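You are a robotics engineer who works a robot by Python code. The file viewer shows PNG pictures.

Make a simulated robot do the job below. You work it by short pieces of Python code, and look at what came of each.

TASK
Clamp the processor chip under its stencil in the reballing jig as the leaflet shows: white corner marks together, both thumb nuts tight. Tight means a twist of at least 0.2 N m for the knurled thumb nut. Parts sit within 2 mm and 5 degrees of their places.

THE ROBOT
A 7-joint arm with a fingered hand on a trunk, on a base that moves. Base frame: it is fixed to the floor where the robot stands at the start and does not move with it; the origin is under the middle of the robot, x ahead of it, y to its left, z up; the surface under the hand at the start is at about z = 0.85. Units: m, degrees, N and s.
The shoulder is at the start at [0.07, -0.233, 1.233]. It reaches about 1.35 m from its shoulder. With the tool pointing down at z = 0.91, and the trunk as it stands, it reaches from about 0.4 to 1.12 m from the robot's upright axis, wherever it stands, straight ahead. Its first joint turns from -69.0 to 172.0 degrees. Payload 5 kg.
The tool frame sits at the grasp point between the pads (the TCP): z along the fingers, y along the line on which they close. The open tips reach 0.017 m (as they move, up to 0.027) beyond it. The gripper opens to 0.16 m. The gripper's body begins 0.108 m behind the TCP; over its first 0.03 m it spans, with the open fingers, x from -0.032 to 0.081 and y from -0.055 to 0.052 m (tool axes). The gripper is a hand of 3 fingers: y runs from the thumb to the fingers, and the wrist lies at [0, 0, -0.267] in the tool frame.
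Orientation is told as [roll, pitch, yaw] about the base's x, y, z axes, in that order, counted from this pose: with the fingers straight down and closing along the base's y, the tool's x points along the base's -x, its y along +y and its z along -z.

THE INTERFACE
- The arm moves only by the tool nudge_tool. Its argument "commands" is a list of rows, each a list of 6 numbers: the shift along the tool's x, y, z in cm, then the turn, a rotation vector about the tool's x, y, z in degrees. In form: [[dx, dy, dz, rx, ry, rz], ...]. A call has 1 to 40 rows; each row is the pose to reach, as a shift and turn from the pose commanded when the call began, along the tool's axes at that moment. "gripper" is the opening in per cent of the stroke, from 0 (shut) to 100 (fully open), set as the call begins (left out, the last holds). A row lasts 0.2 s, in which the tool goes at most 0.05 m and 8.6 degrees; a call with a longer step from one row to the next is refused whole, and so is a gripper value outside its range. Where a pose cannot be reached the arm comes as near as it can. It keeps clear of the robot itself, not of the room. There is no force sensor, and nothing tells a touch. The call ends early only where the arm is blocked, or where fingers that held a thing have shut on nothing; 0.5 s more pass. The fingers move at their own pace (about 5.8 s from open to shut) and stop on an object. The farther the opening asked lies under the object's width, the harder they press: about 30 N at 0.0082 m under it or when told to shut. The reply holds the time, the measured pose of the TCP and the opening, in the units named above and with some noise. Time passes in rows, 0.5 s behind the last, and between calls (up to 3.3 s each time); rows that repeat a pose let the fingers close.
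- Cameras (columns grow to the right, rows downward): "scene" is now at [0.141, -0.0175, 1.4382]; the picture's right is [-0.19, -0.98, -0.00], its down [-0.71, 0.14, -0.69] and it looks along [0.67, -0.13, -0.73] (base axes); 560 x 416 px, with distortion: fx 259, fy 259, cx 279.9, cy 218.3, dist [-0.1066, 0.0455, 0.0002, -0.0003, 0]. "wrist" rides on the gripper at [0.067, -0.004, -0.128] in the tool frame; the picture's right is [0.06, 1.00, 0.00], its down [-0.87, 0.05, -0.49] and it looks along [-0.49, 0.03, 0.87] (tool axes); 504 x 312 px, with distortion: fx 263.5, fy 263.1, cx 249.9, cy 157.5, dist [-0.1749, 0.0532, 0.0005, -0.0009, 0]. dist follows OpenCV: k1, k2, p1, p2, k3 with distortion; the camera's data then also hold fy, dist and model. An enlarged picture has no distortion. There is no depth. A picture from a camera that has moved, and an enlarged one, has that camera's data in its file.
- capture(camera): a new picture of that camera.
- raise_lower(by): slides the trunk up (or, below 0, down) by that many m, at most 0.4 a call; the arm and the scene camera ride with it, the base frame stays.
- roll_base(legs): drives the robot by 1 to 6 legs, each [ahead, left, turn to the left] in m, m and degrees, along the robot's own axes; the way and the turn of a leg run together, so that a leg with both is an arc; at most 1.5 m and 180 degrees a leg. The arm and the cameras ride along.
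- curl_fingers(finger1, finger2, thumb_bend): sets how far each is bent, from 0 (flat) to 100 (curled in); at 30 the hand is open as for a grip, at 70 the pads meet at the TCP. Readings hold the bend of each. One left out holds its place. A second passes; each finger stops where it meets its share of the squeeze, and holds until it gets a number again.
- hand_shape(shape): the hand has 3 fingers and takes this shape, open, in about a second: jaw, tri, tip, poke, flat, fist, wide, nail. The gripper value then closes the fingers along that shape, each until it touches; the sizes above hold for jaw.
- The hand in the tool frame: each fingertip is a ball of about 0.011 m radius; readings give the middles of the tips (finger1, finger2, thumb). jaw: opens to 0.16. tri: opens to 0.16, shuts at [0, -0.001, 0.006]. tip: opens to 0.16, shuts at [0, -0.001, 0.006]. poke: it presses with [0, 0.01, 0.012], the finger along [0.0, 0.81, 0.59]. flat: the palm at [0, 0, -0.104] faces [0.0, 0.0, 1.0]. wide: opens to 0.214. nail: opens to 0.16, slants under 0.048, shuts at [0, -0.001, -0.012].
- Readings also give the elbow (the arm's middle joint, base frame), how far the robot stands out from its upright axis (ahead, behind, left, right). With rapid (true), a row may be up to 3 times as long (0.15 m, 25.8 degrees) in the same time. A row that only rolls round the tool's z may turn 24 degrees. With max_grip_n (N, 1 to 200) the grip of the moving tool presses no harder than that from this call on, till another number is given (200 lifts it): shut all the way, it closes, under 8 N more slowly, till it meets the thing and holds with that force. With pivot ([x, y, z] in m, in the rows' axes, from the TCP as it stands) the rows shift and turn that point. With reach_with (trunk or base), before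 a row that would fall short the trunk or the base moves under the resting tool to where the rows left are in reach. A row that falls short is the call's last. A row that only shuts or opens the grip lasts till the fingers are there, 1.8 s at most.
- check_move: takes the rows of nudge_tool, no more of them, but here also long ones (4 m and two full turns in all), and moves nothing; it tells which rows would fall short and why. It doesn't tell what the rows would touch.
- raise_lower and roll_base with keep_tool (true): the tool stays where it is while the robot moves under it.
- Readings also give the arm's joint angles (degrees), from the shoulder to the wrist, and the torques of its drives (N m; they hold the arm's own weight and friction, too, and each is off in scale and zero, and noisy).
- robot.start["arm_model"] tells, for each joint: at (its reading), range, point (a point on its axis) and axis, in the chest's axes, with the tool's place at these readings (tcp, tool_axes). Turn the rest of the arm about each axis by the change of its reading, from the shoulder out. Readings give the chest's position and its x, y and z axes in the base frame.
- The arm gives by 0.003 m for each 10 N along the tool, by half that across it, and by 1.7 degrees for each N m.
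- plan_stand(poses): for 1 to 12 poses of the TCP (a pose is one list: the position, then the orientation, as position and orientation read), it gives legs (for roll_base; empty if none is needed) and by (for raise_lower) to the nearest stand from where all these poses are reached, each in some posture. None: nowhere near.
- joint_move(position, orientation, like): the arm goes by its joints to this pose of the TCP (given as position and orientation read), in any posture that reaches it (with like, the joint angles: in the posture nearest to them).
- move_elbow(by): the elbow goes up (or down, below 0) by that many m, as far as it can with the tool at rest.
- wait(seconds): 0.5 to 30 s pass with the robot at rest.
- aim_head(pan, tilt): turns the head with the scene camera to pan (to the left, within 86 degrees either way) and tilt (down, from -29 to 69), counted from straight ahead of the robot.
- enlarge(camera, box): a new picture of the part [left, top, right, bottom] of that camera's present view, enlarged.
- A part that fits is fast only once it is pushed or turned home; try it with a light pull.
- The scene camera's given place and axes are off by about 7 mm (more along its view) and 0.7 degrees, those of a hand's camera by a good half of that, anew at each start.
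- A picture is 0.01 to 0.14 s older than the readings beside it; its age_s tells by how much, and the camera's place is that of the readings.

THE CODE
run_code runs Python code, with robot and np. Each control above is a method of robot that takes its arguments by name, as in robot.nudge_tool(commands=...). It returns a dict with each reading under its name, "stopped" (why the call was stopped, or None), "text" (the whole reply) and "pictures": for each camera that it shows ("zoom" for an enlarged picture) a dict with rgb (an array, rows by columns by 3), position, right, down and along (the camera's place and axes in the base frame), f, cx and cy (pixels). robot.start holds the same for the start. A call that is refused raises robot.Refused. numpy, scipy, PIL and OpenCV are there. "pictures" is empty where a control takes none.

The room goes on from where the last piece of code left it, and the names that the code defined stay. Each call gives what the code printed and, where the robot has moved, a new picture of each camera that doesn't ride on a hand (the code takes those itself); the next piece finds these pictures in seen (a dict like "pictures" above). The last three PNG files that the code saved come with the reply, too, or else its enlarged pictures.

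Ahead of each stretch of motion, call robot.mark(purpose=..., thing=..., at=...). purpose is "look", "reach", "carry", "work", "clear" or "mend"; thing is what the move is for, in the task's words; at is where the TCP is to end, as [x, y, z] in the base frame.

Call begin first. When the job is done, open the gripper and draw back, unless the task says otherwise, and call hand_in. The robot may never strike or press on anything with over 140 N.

Request:
begin()

```text
The code runs in /workdir/runs/start0.
time: 0.0
position: [0.6647, 0.1986, 1.1126]
orientation: [0.0, 0.1, 0.0]
opening: 0.1603
shape: jaw
bend: [30.0, 30.0, 30.0]
fingertips: [[0.0149, 0.0902, 0.0071], [-0.0151, 0.09, 0.0068], [0.0003, -0.0923, 0.0054]]
joint angles: [117.7, 2.9, -95.8, 94.1, -83.7, 27.1, 91.2]
joint torques: [71.24, 8.04, 12.71, -7.03, 0.09, 0.04, 0.12]
elbow: [0.5722, -0.2251, 1.49]
trunk travel left (down, up): [-0.623, 0.317]
robot x, y, heading: [0.0007, -0.0006, 0.1]
stands out: [0.717, 0.28, 0.3, 0.315]
chest position: [0.0055, -0.0011, 1.233]
chest axes: [[1.0, 0.0, -0.0047], [0.0, 1.0, 0.0011], [0.0047, -0.0011, 1.0]]
head pan, tilt: [-10.7, 46.4]
at 0 s; pictures: scene
```

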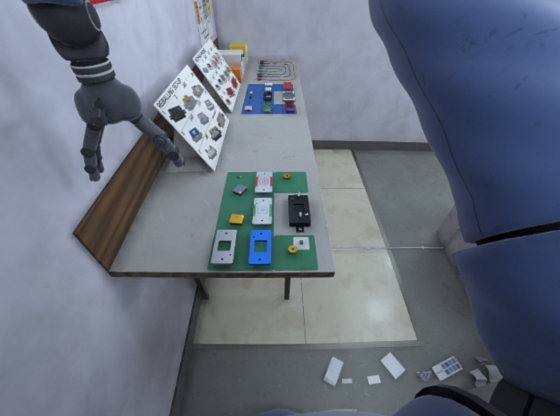

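```python
from PIL import Image
import json
def save(p,name,scale=1):
    im=Image.fromarray(p['rgb'].astype(np.uint8))
    if scale!=1: im=im.resize((int(im.width*scale),int(im.height*scale)),Image.LANCZOS)
    im.save(name)
print({k:v for k,v in robot.start.items() if k not in('pictures',)})
r=robot.enlarge(camera='scene',box=[145,60,245,175]); save(r['pictures']['zoom'],'a.png'); print(r['text'])
r=robot.enlarge(camera='scene',box=[200,165,330,275]); save(r['pictures']['zoom'],'b.png'); 
print({k:v for k,v in r['pictures']['zoom'].items() if k!='rgb'}, r['pictures']['zoom']['rgb'].shape)
r=robot.capture(camera='wrist'); save(r['pictures']['wrist'],'c.png',2)
```

```text
{'stopped': None, 'text': 'time: 0.0\nposition: [0.6647, 0.1986, 1.1126]\norientation: [0.0, 0.1, 0.0]\nopening: 0.1603\nshape: jaw\nbend: [30.0, 30.0, 30.0]\nfingertips: [[0.0149, 0.0902, 0.0071], [-0.0151, 0.09, 0.0068], [0.0003, -0.0923, 0.0054]]\njoint angles: [117.7, 2.9, -95.8, 94.1, -83.7, 27.1, 91.2]\njoint torques: [71.24, 8.04, 12.71, -7.03, 0.09, 0.04, 0.12]\nelbow: [0.5722, -0.2251, 1.49]\ntrunk travel left (down, up): [-0.623, 0.317]\nrobot x, y, heading: [0.0007, -0.0006, 0.1]\nstands out: [0.717, 0.28, 0.3, 0.315]\nchest position: [0.0055, -0.0011, 1.233]\nchest axes: [[1.0, 0.0, -0.0047], [0.0, 1.0, 0.0011], [0.0047, -0.0011, 1.0]]\nhead pan, tilt: [-10.7, 46.4]', 'time': 0.0, 'position': [0.6647, 0.1986, 1.1126], 'orientation': [0.0, 0.1, 0.0], 'opening': 0.1603, 'shape': 'jaw', 'bend': [30.0, 30.0, 30.0], 'fingertips': [[0.0149, 0.0902, 0.0071], [-0.0151, 0.09, 0.0068], [0.0003, -0.0923, 0.0054]], 'joint angles': [117.7, 2.9, -95.8, 94.1, -83.7, 27.1, 91.2], 'joint torques': [71.24, 8.04, 12.71, -7.03, 0.09, 0.04, 0.12], 'elbow': [0.5722, -0.2251, 1.49], 'trunk travel left (down, up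)': [-0.623, 0.317], 'robot x, y, heading': [0.0007, -0.0006, 0.1], 'stands out': [0.717, 0.28, 0.3, 0.315], 'chest position': [0.0055, -0.0011, 1.233], 'chest axes': [[1.0, 0.0, -0.0047], [0.0, 1.0, 0.0011], [0.0047, -0.0011, 1.0]], 'head pan, tilt': [-10.7, 46.4], 'arm_model': {'at': [117.69, 2.92, -95.78, 94.05, -83.7, 27.08, 91.23], 'range': [[-66.0, 170.0], [-23.0, 147.0], [-147.0, 147.0], [2.0, 144.0], [-84.0, 84.0], [-115.0, 115.0], [-172.0, 172.0]], 'point': [[0.0642, -0.1439, 0.001], [0.0642, -0.2318, 0.0011], [0.2129, -0.2403, 0.08], [0.5631, -0.2227, 0.2616], [0.609, 0.2, 0.237], [0.6525, 0.2008, 0.1534], [0.653, 0.2007, 0.0984]], 'axis': [[0.0, -1.0, 0.0011], [0.4689, -0.001, -0.8833], [0.8821, -0.0504, 0.4683], [-0.4619, 0.1015, 0.8811], [0.8864, 0.0199, 0.4624], [-0.0215, 0.9998, -0.0019], [0.0082, -0.0018, -1.0]], 'slides': [False, False, False, False, False, False, False], 'tcp': [0.6547, 0.2003, -0.1133], 'tool_axes': [[-1.0, 0.0, -0.0082], [0.0, 1.0, -0.0018], [0.0082, -0.0018, -1.0]]}}
3.34 times; it has an f, cx and cy of its own
{'position': array([ 0.141 , -0.0175,  1.4382]), 'right': array([-1.853e-01, -9.827e-01, -3.000e-04]), 'down': array([-0.7149,  0.135 , -0.686 ]), 'along': array([ 0.6742, -0.1269, -0.7276]), 'f': 960.0, 'cx': 336.5, 'cy': 200.2, 'age_s': 0.03} (414, 560, 3)
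at 0 s; pictures: a.png, b.png, c.png
```

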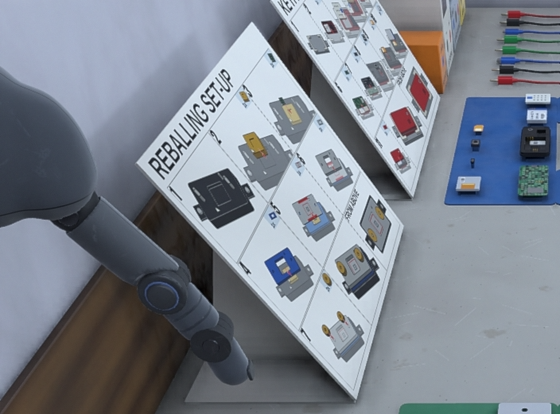

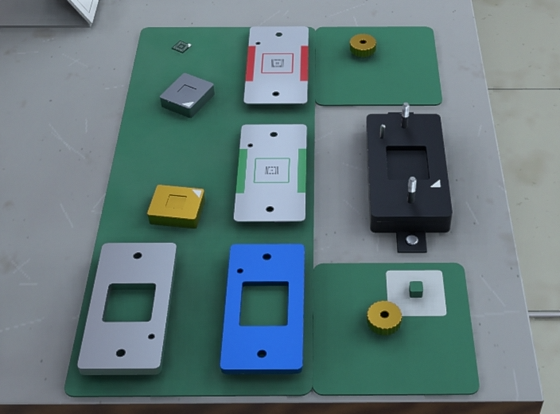

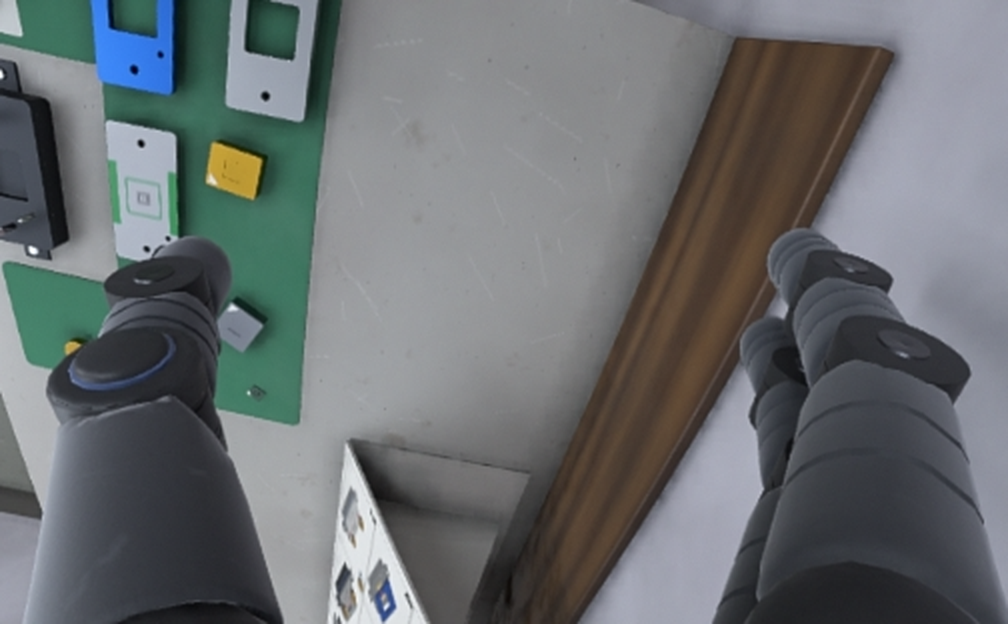

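```python
import cv2
def zoom(cam,box,name=None,scale=1):
    r=robot.enlarge(camera=cam,box=box); p=r['pictures']['zoom']
    if name: save(p,name,scale)
    return p
def ray(p,u,v):
    d=p['along']+p['right']*(u-p['cx'])/p['f']+p['down']*(v-p['cy'])/p['f']
    return d/np.linalg.norm(d)
def proj(p,X):
    d=np.asarray(X)-p['position']; z=d@p['along']
    return np.stack([p['cx']+p['f']*(d@p['right'])/z,p['cy']+p['f']*(d@p['down'])/z],-1)
def hit(p,u,v,z):
    d=ray(p,u,v); return p['position']+d*(z-p['position'][2])/d[2]
L1=zoom('scene',[150,62,230,122],'a.png',2)
L2=zoom('scene',[160,95,240,155],'b.png',2)
L3=zoom('scene',[160,115,240,175],'c.png',2)
for p in (L1,L2,L3): print(p['f'],p['cx'],p['cy'],p['rgb'].shape)
```

```text
1603.8 861.1 1020.6 (414, 560, 3)
1654.9 807.7 821.4 (414, 560, 3)
1685.3 814.8 696.9 (414, 560, 3)
at 0 s; pictures: a.png, b.png, c.png
```

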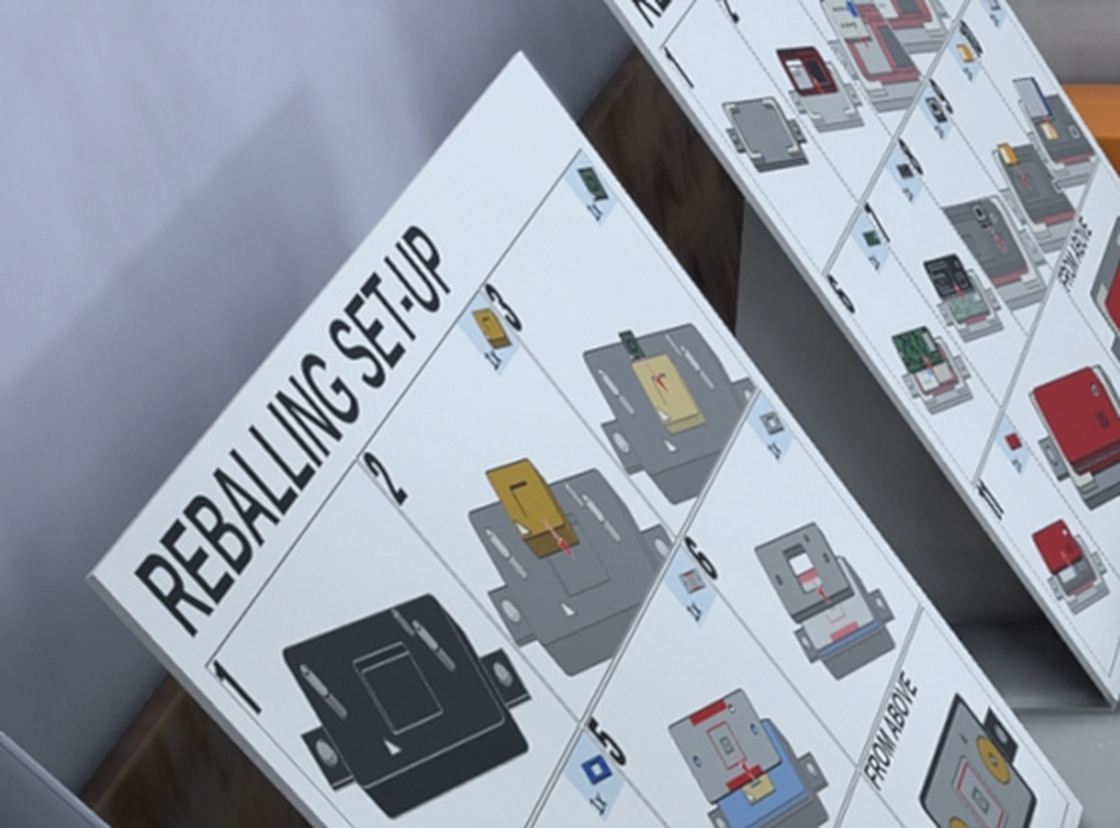

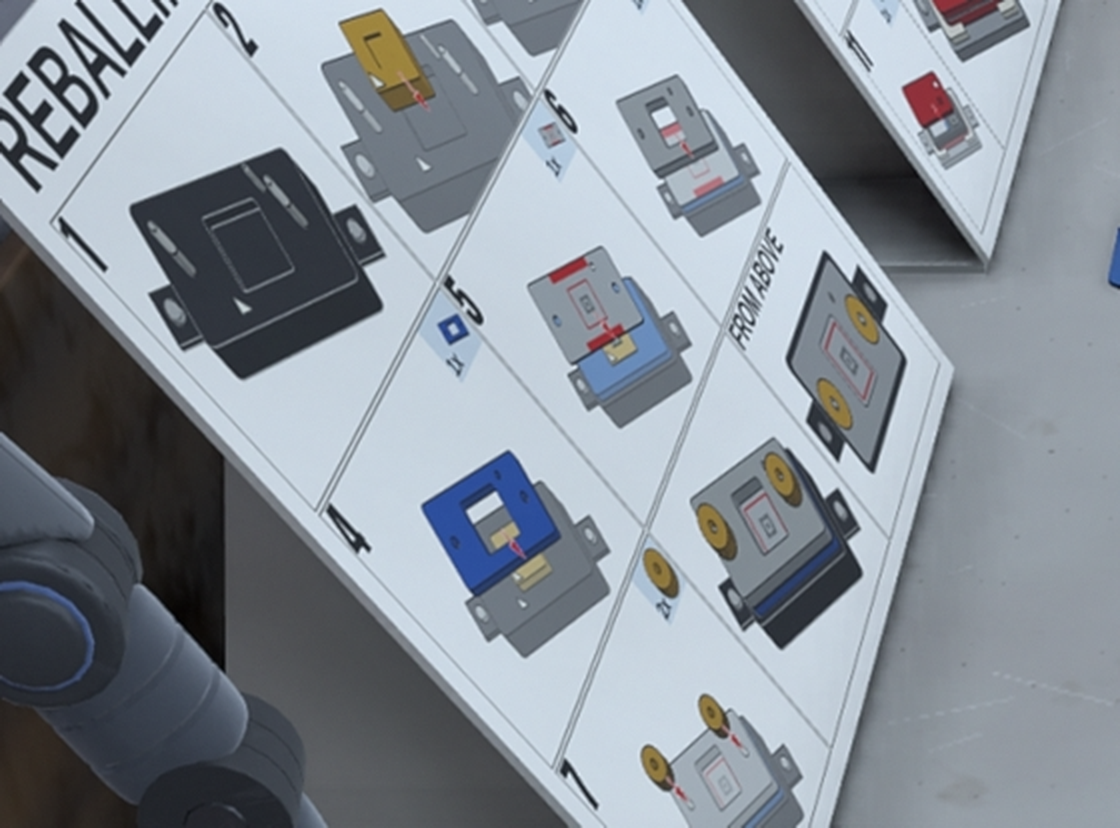

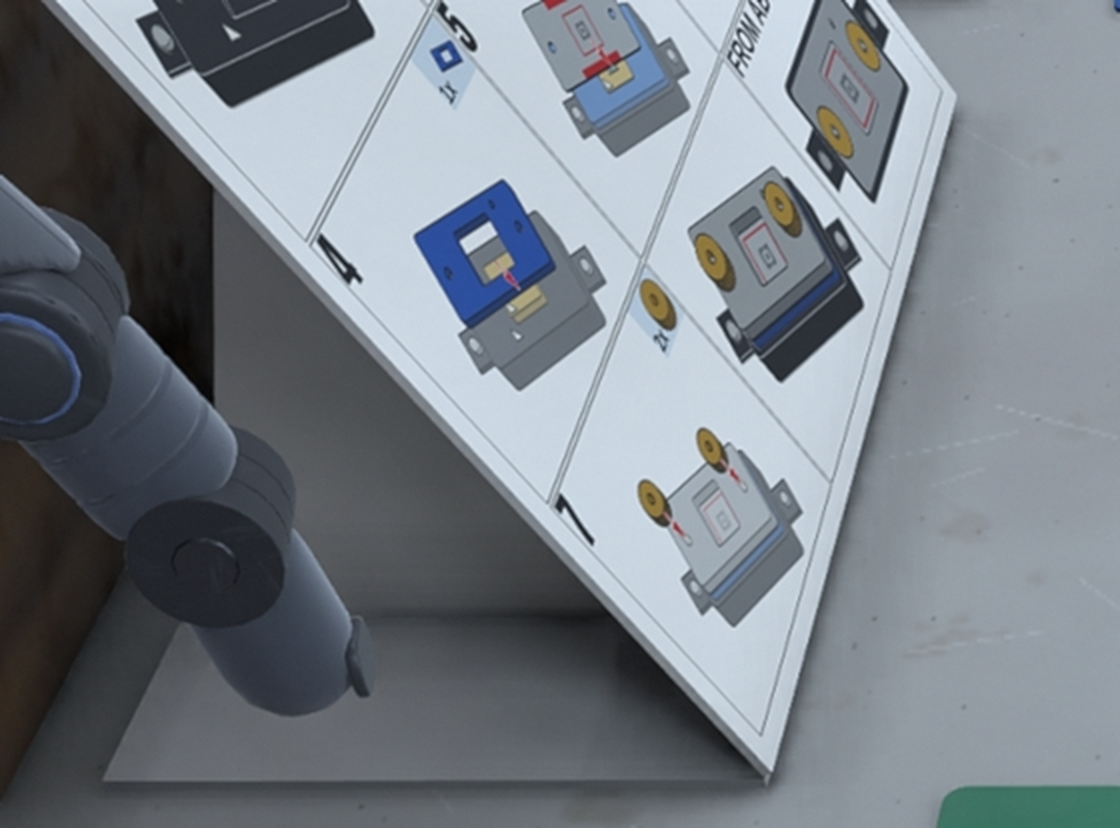

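```python
def norm(p,u,v): return [(u-p['cx'])/p['f'],(v-p['cy'])/p['f']]
src=np.float32([norm(L1,87/2,577/2),norm(L1,522/2,50/2),norm(L3,957/2,95/2),norm(L3,768/2,778/2)])
W,H=1800,1700
Hm=cv2.getPerspectiveTransform(np.float32([[0,0],[W,0],[W,H],[0,H]]),src)
gx,gy=np.meshgrid(np.arange(W),np.arange(H))
q=np.stack([gx,gy,np.ones_like(gx)],-1)@Hm.T; q=q[...,:2]/q[...,2:]
acc=np.zeros((H,W,3));wt=np.zeros((H,W,1))
for box in ([150,62,230,122],[160,95,240,155],[160,115,240,175],[150,80,230,140],[155,70,235,130],[165,100,245,160]):
    p=zoom('scene',box)
    mx=(q[...,0]*p['f']+p['cx']).astype(np.float32);my=(q[...,1]*p['f']+p['cy']).astype(np.float32)
    im=cv2.remap(p['rgb'],mx,my,cv2.INTER_CUBIC); m=((mx>1)&(mx<557)&(my>1)&(my<411))[...,None]
    acc+=im*m;wt+=m
leaf=(acc/np.maximum(wt,1)).astype(np.uint8)
Image.fromarray(leaf[150:750]).save('a.png');Image.fromarray(leaf[650:1250]).save('b.png');Image.fromarray(leaf[1150:]).save('c.png')
```

```text
at 0 s; pictures: a.png, b.png, c.png
```

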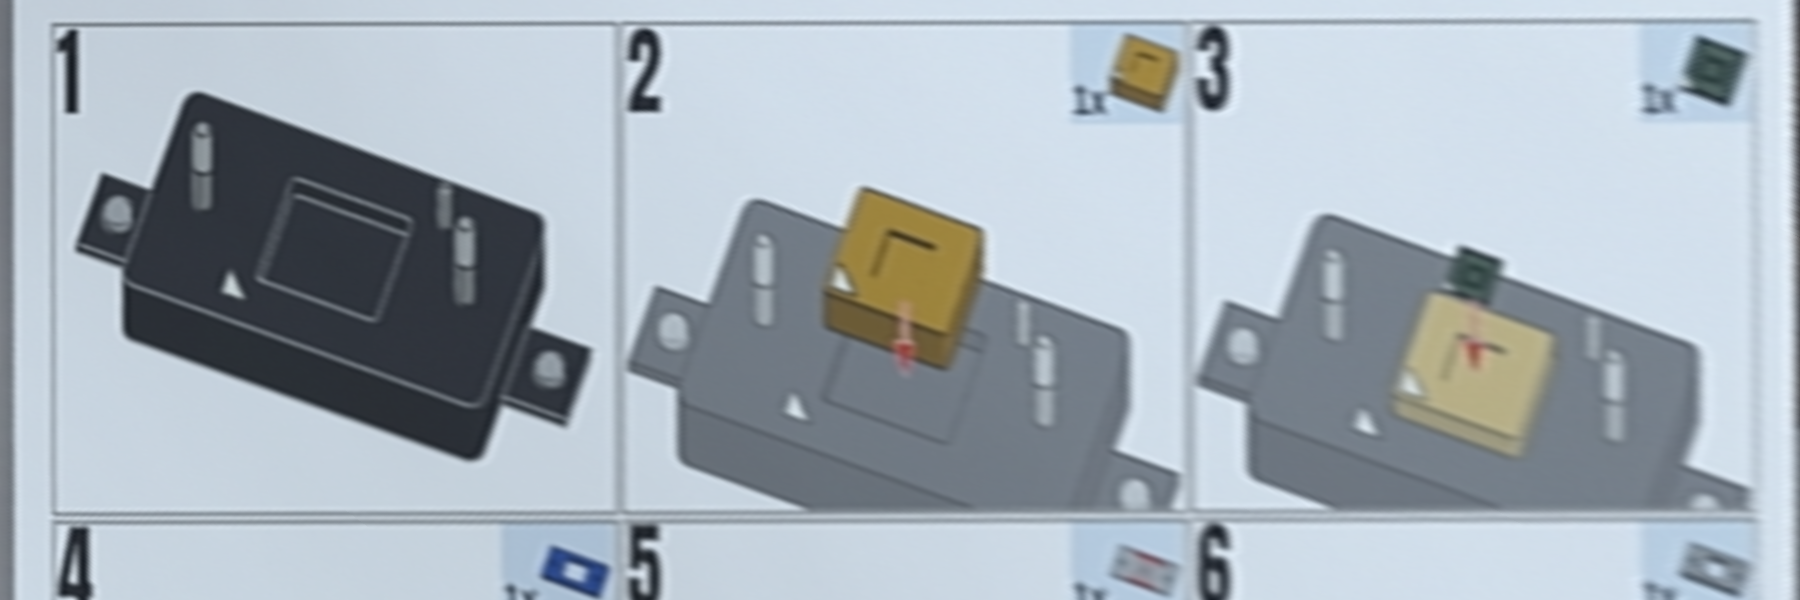

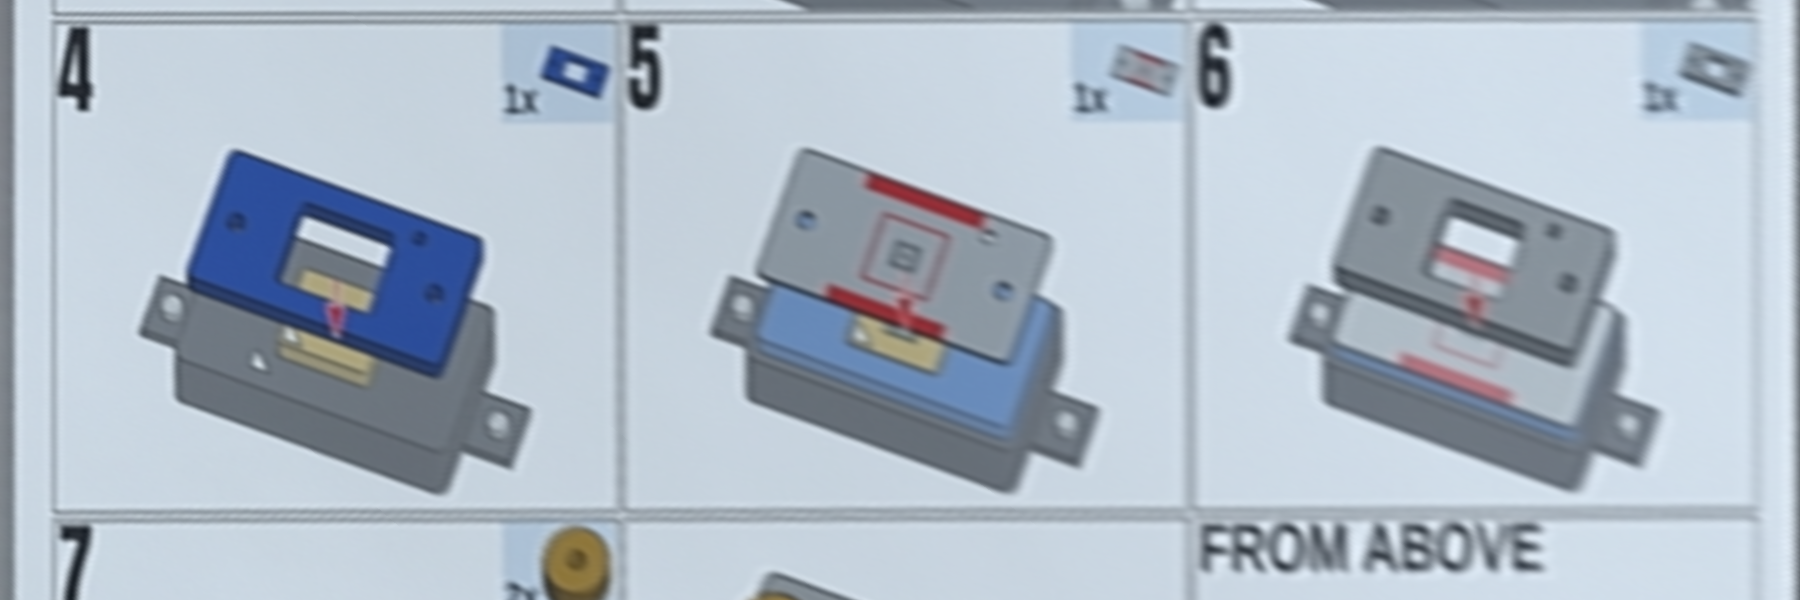

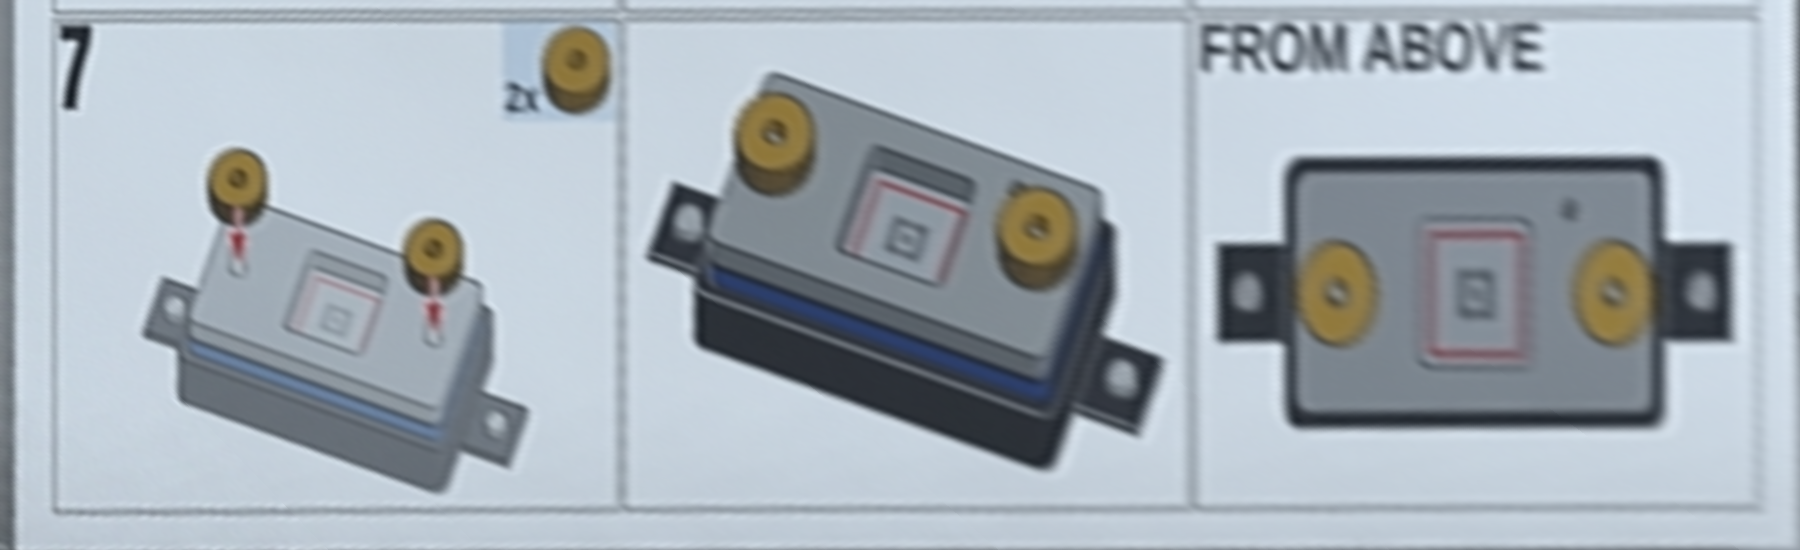

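```python
S1=zoom('scene',[225,165,305,225],'a.png',2.5)
S2=zoom('scene',[255,200,335,260],'b.png',2.5)
S3=zoom('scene',[203,208,283,268],'c.png',2.5)
for p in (S1,S2,S3): print(p['f'],p['cx'],p['cy'],p['rgb'].shape)
```

```text
1770.3 383.0 367.5 (414, 560, 3)
1773.0 175.4 125.9 (414, 560, 3)
1762.5 534.0 70.8 (414, 560, 3)
at 0 s; pictures: a.png, b.png, c.png
```

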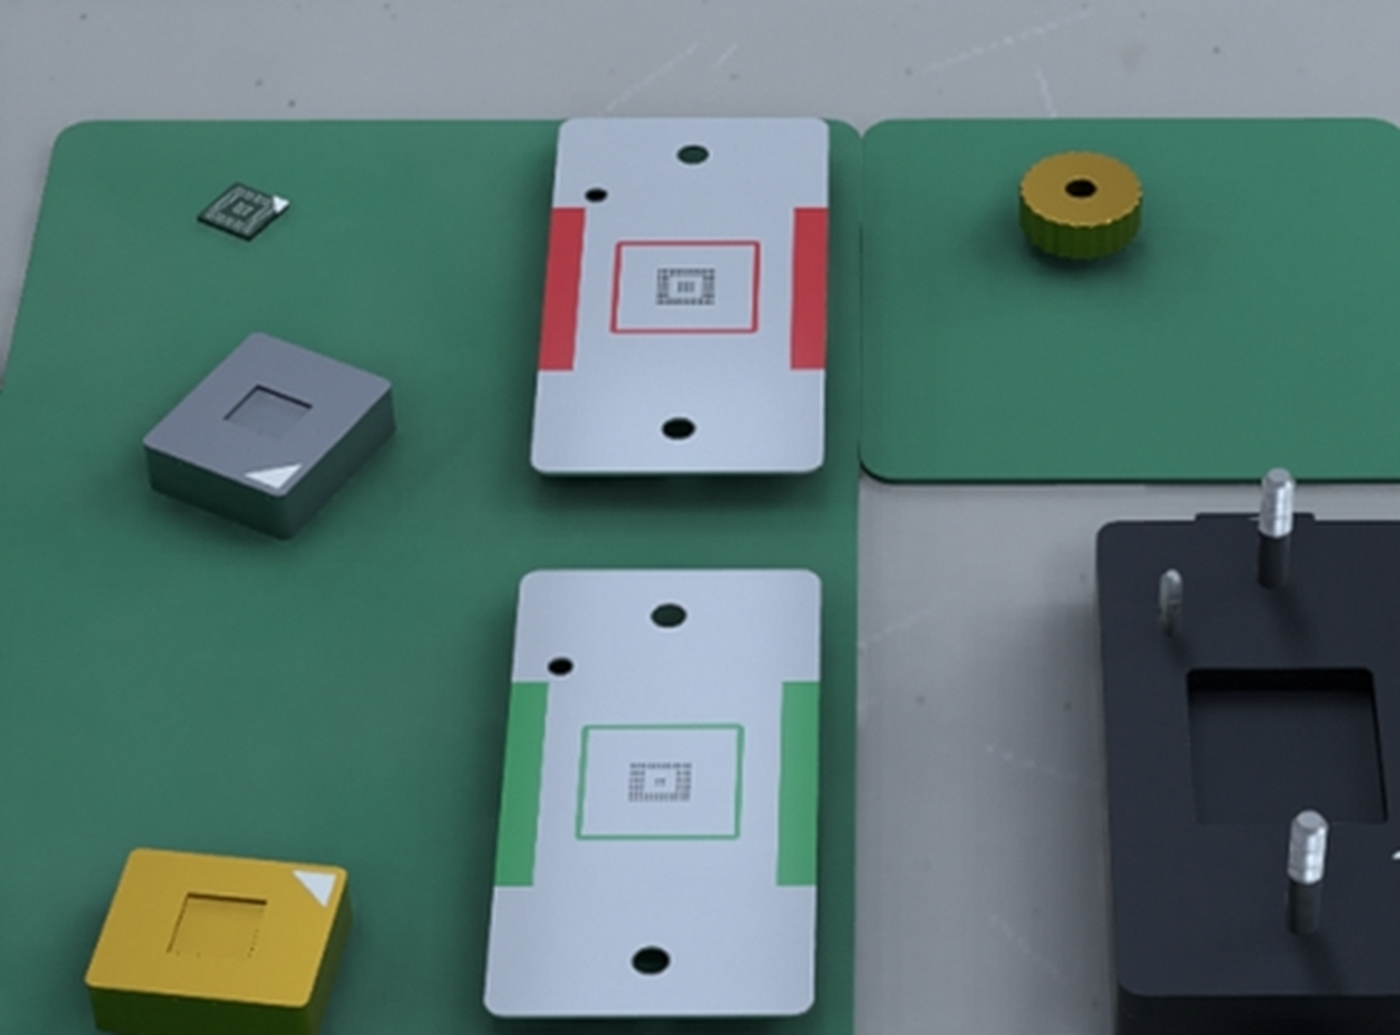

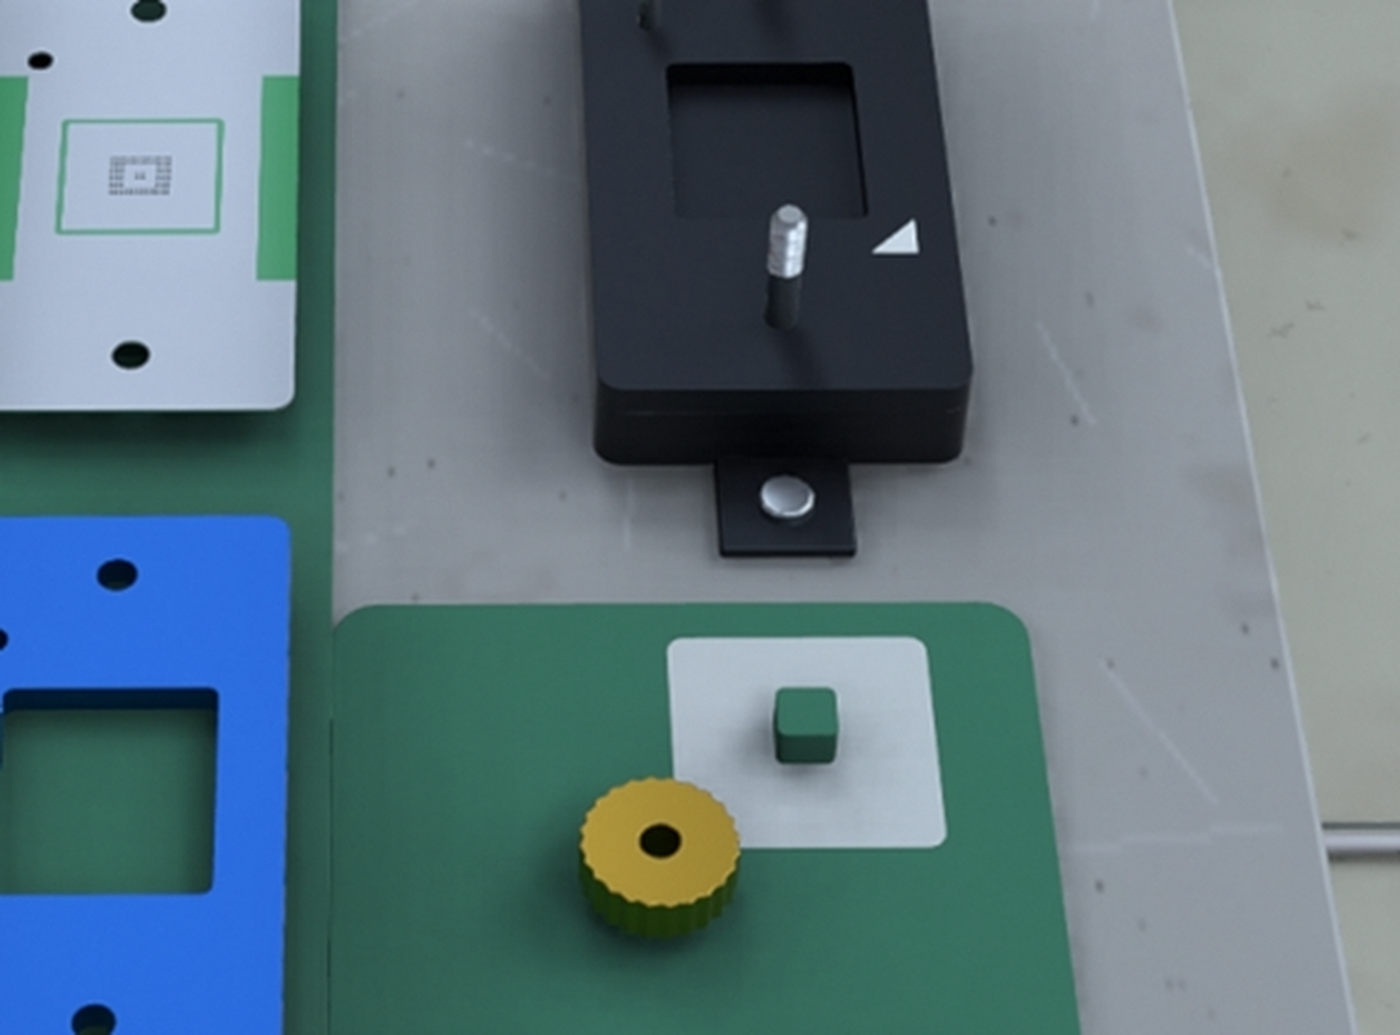

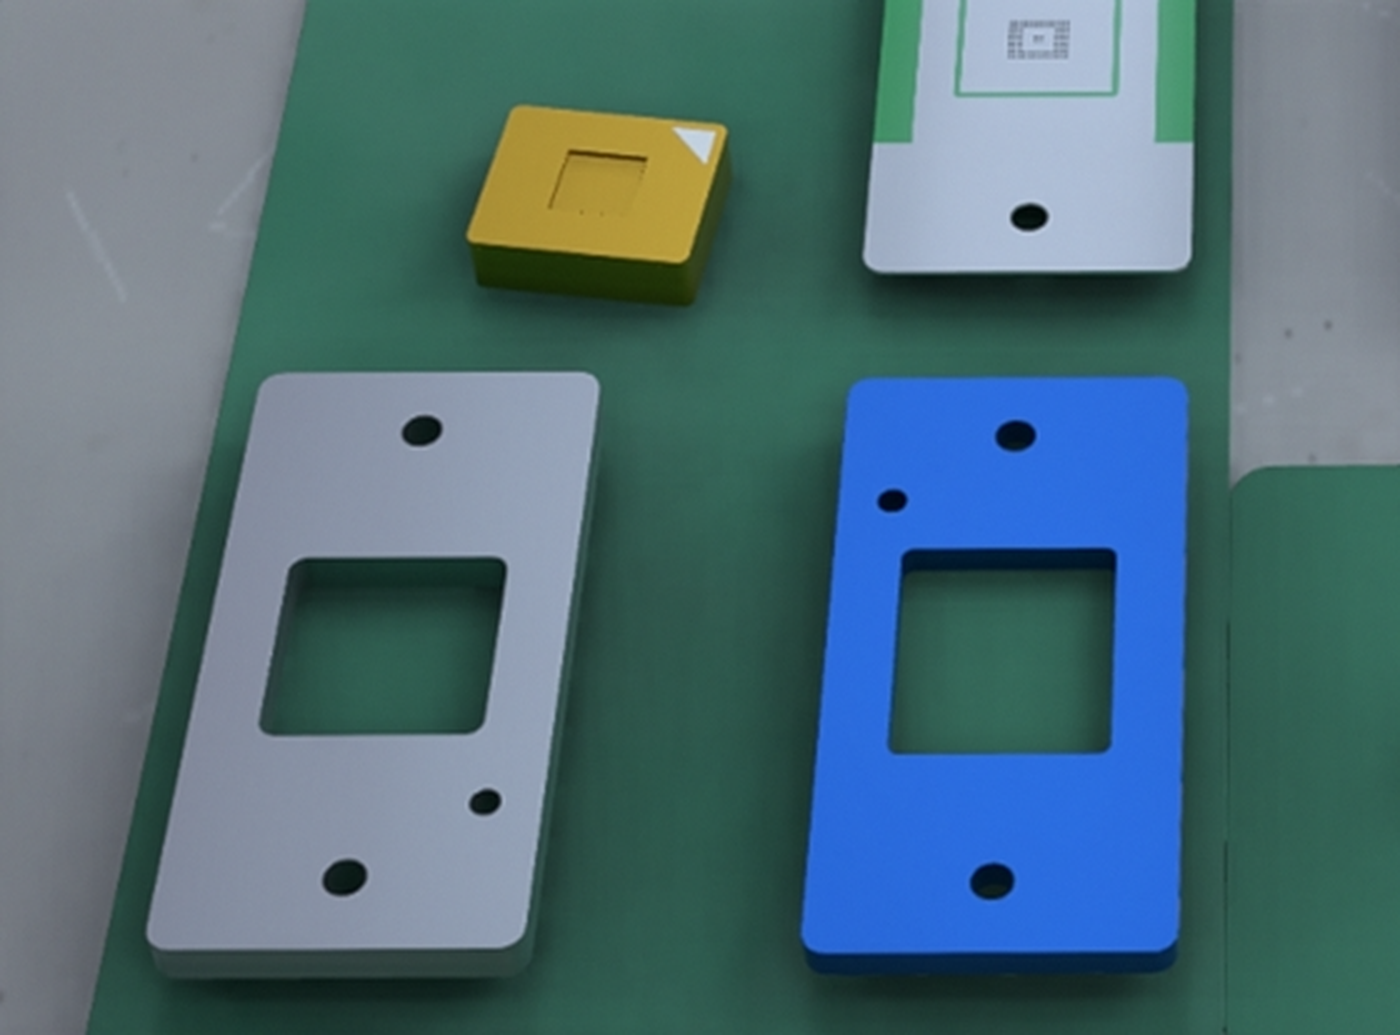

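```python
W1=zoom('wrist',[40,0,170,80],'a.png',2.5)
W2=zoom('wrist',[40,55,170,135],'b.png',2.5)
W3=zoom('wrist',[80,140,200,215],'c.png',2.5)
for p in (W1,W2,W3): print({k:v for k,v in p.items() if k!='rgb'},p['rgb'].shape)
for n,p,u,v,z in [('chip',S1,243,208,.853),('yel',S3,598,183,.865),('blueh1',S3,1015,436,.868),('blueh2',S3,992,881,.868),('greyh1',S3,421,431,.868),('greyh2',S3,344,877,.868),('redh1',S1,692,154,.863),('redh2',S1,678,428,.863),('stud1',S1,1272,578,.875),('stud2',S1,1303,924,.875),('nut1',S1,1080,188,.868),('nut2',S2,660,841,.868)]:
    print(n,hit(p,u/2.5,v/2.5,z).round(4))
```

```text
{'position': array([0.5983, 0.1926, 1.2405]), 'right': array([-0.0623,  0.9981,  0.002 ]), 'down': array([0.87  , 0.0533, 0.4903]), 'along': array([ 0.4893,  0.0324, -0.8715]), 'f': 799.7, 'cx': 745.8, 'cy': 555.7, 'age_s': 0.053} (313, 504, 3)
{'position': array([0.5983, 0.1926, 1.2405]), 'right': array([-0.0623,  0.9981,  0.002 ]), 'down': array([0.87  , 0.0533, 0.4903]), 'along': array([ 0.4893,  0.0324, -0.8715]), 'f': 843.3, 'cx': 764.0, 'cy': 380.2, 'age_s': 0.053} (313, 504, 3)
{'position': array([0.5983, 0.1926, 1.2405]), 'right': array([-0.0623,  0.9981,  0.002 ]), 'down': array([0.87  , 0.0533, 0.4903]), 'along': array([ 0.4893,  0.0324, -0.8715]), 'f': 991.6, 'cx': 692.9, 'cy': 74.3, 'age_s': 0.053} (313, 504, 3)
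chip [ 0.9172 -0.008   0.853 ]
yel [0.6951 0.0121 0.865 ]
blueh1 [ 0.6204 -0.0528  0.868 ]
blueh2 [ 0.5322 -0.0371  0.868 ]
greyh1 [0.6401 0.0455 0.868 ]
greyh2 [0.5516 0.0613 0.868 ]
redh1 [ 0.9049 -0.1037  0.863 ]
redh2 [ 0.8165 -0.088   0.863 ]
stud1 [ 0.7386 -0.1904  0.875 ]
stud2 [ 0.6504 -0.1748  0.875 ]
nut1 [ 0.8716 -0.1812  0.868 ]
nut2 [ 0.5498 -0.1302  0.868 ]
at 0 s; pictures: a.png, b.png, c.png
```

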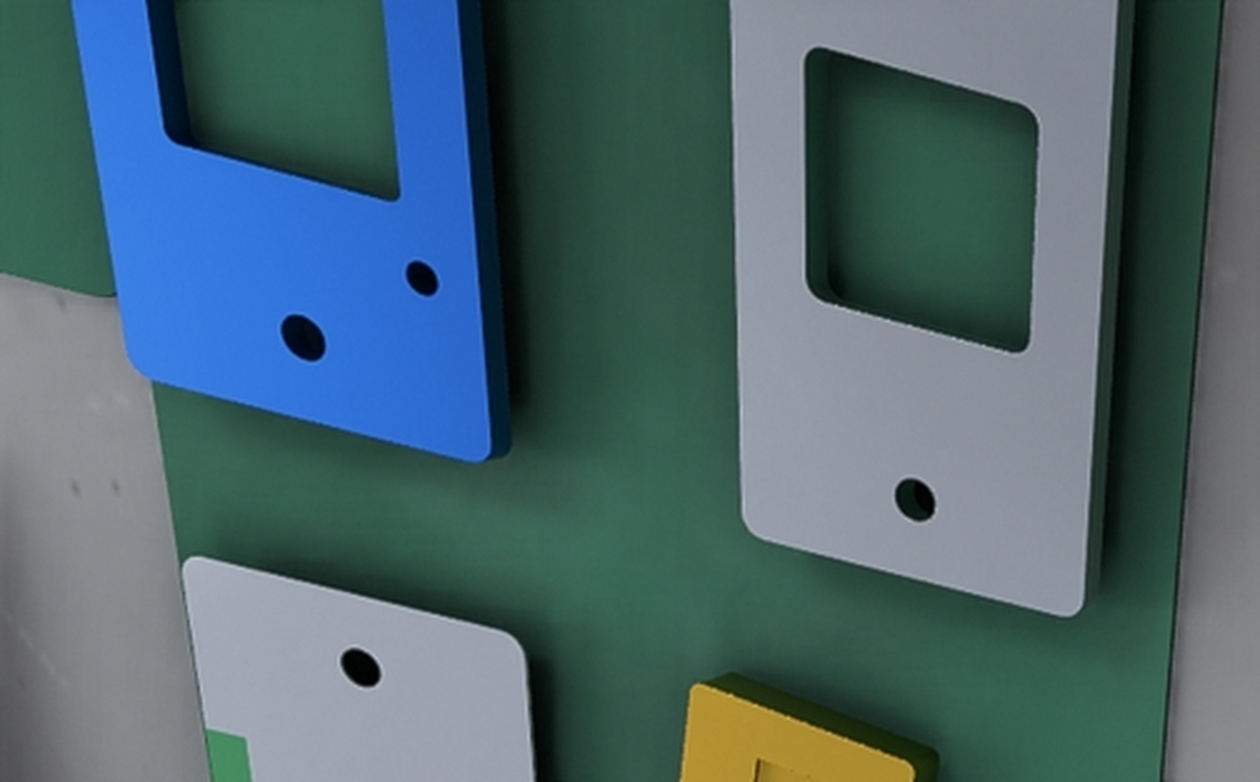

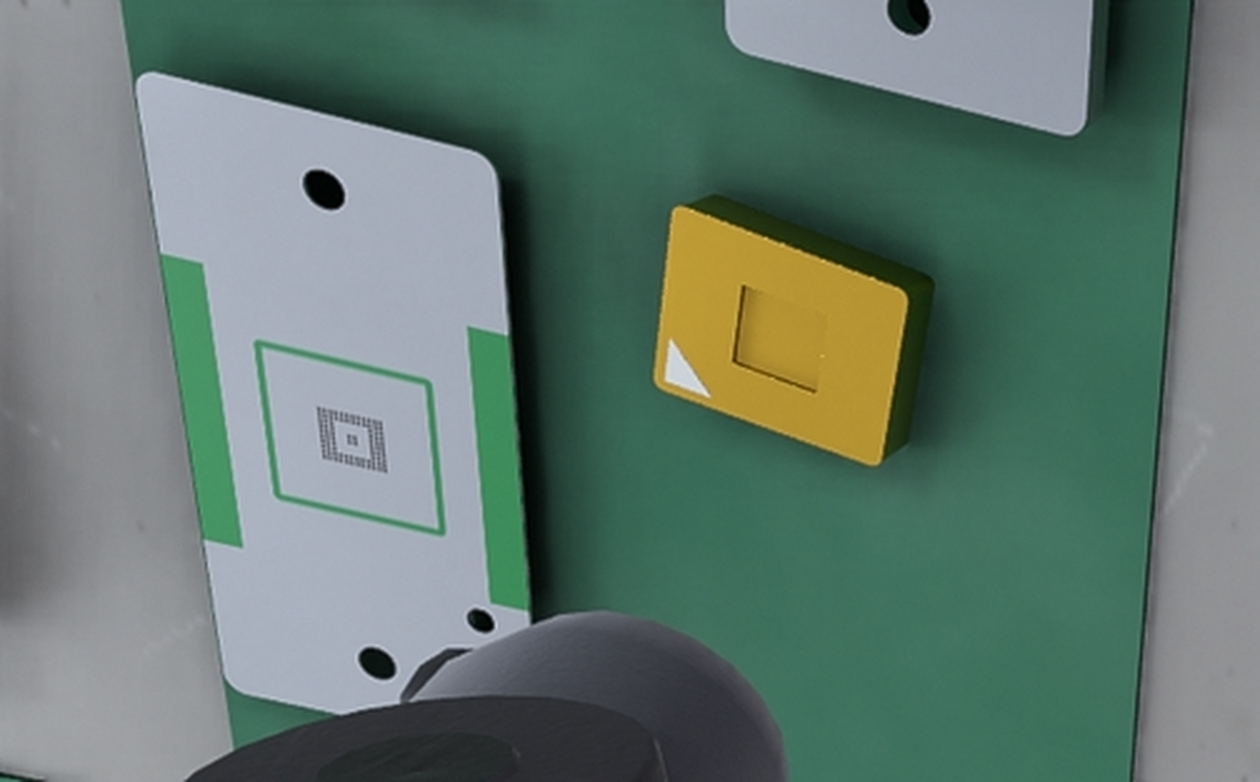

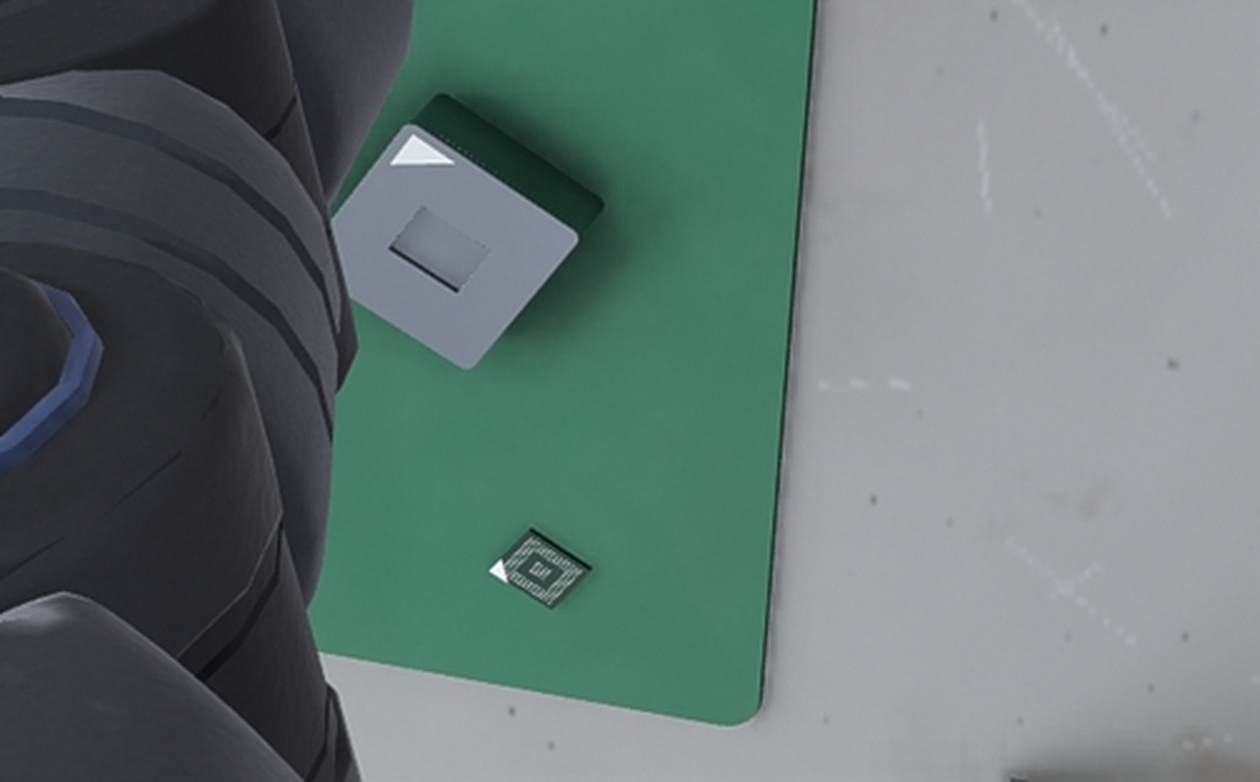

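```python
np.set_printoptions(suppress=True,precision=4,linewidth=150)
def tri(obs):
    A=np.zeros((3,3));b=np.zeros(3)
    for p,u,v in obs:
        d=ray(p,u,v);M=np.eye(3)-np.outer(d,d);A+=M;b+=M@p['position']
    X=np.linalg.solve(A,b)
    return X,[np.linalg.norm(np.cross(X-p['position'],ray(p,u,v)))*1000 for p,u,v in obs]
k=2.5
for n,o in dict(blueh1=[(S3,1015,436),(W1,303,338)],bluek=[(S3,892,500),(W1,422,278)],greyh1=[(S3,421,431),(W1,915,499)],grnh2=[(S3,1029,217),(W2,323,189)],grnh1=[(S1,668,615),(W2,377,663)],chip=[(S1,243,209),(W3,541,571)],yelm=[(S3,714,131),(W2,664,381)],gm=[(S1,281,487),(W3,413,134)]).items():
    print(n,*tri([(p,u/k,v/k) for p,u,v in o]))
def ortho(p,c,z,half=0.04,res=0.0001,yaw=0,name=None,grid=True):
    # picture up = +x (turned by yaw), left = +y
    n=int(2*half/res); a=np.radians(yaw); ex=np.array([np.cos(a),np.sin(a),0]);ey=np.array([-np.sin(a),np.cos(a),0])
    jj,ii=np.meshgrid(np.arange(n),np.arange(n))
    X=np.array([c[0],c[1],z])+((n/2-ii)*res)[...,None]*ex+((n/2-jj)*res)[...,None]*ey
    uv=proj(p,X).astype(np.float32)
    im=cv2.remap(np.ascontiguousarray(p['rgb']),uv[...,0],uv[...,1],cv2.INTER_CUBIC)
    if name: Image.fromarray(im).save(name)
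    return im
S4=zoom('scene',[260,180,340,240])
a=ortho(S3,[0.6951,0.0121],.865,yaw=-10.1);b=ortho(S4,[0.6945,-0.1826],.875,yaw=-10.1)
b=(255*(b/255.)**0.5).astype(np.uint8)
Image.fromarray(np.hstack([a,b])).save('a.png')
a=ortho(S1,[0.9172,-0.008],.853,half=.02,res=.00005);c=hit(W3,541/k,571/k,.853);b=ortho(W3,c,.853,half=.02,res=.00005)
Image.fromarray(np.hstack([a,b])).save('b.png');print(c)
for i in range(4):
    r=robot.capture(camera='wrist'); print(r['text'][:200], r['pictures']['wrist']['position'])
```

```text
blueh1 [ 0.6219 -0.0558  0.8714] [np.float64(4.529472439391292), np.float64(4.529472439391324)]
bluek [ 0.612  -0.0341  0.8713] [np.float64(4.622188126280513), np.float64(4.622188126280696)]
greyh1 [0.6394 0.0411 0.874 ] [np.float64(5.267130116696034), np.float64(5.2671301166958795)]
grnh2 [ 0.6742 -0.0649  0.8681] [np.float64(4.197805947935963), np.float64(4.197805947935789)]
grnh1 [ 0.7592 -0.0797  0.8703] [np.float64(3.6114276342128857), np.float64(3.611427634212902)]
chip [ 0.9003 -0.0096  0.8689] [np.float64(3.072042451484791), np.float64(3.0720424514848292)]
yelm [ 0.7017 -0.0124  0.8725] [np.float64(4.577164389113524), np.float64(4.577164389113606)]
gm [ 0.8036 -0.0109  0.8753] [np.float64(3.6347257881693067), np.float64(3.6347257881691335)]
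[ 0.9168 -0.021   0.853 ]
taken [0.5983 0.1926 1.2405]
taken [0.5983 0.1926 1.2405]
taken [0.5983 0.1926 1.2405]
taken [0.5983 0.1926 1.2405]
at 0 s; pictures: a.png, b.png
```

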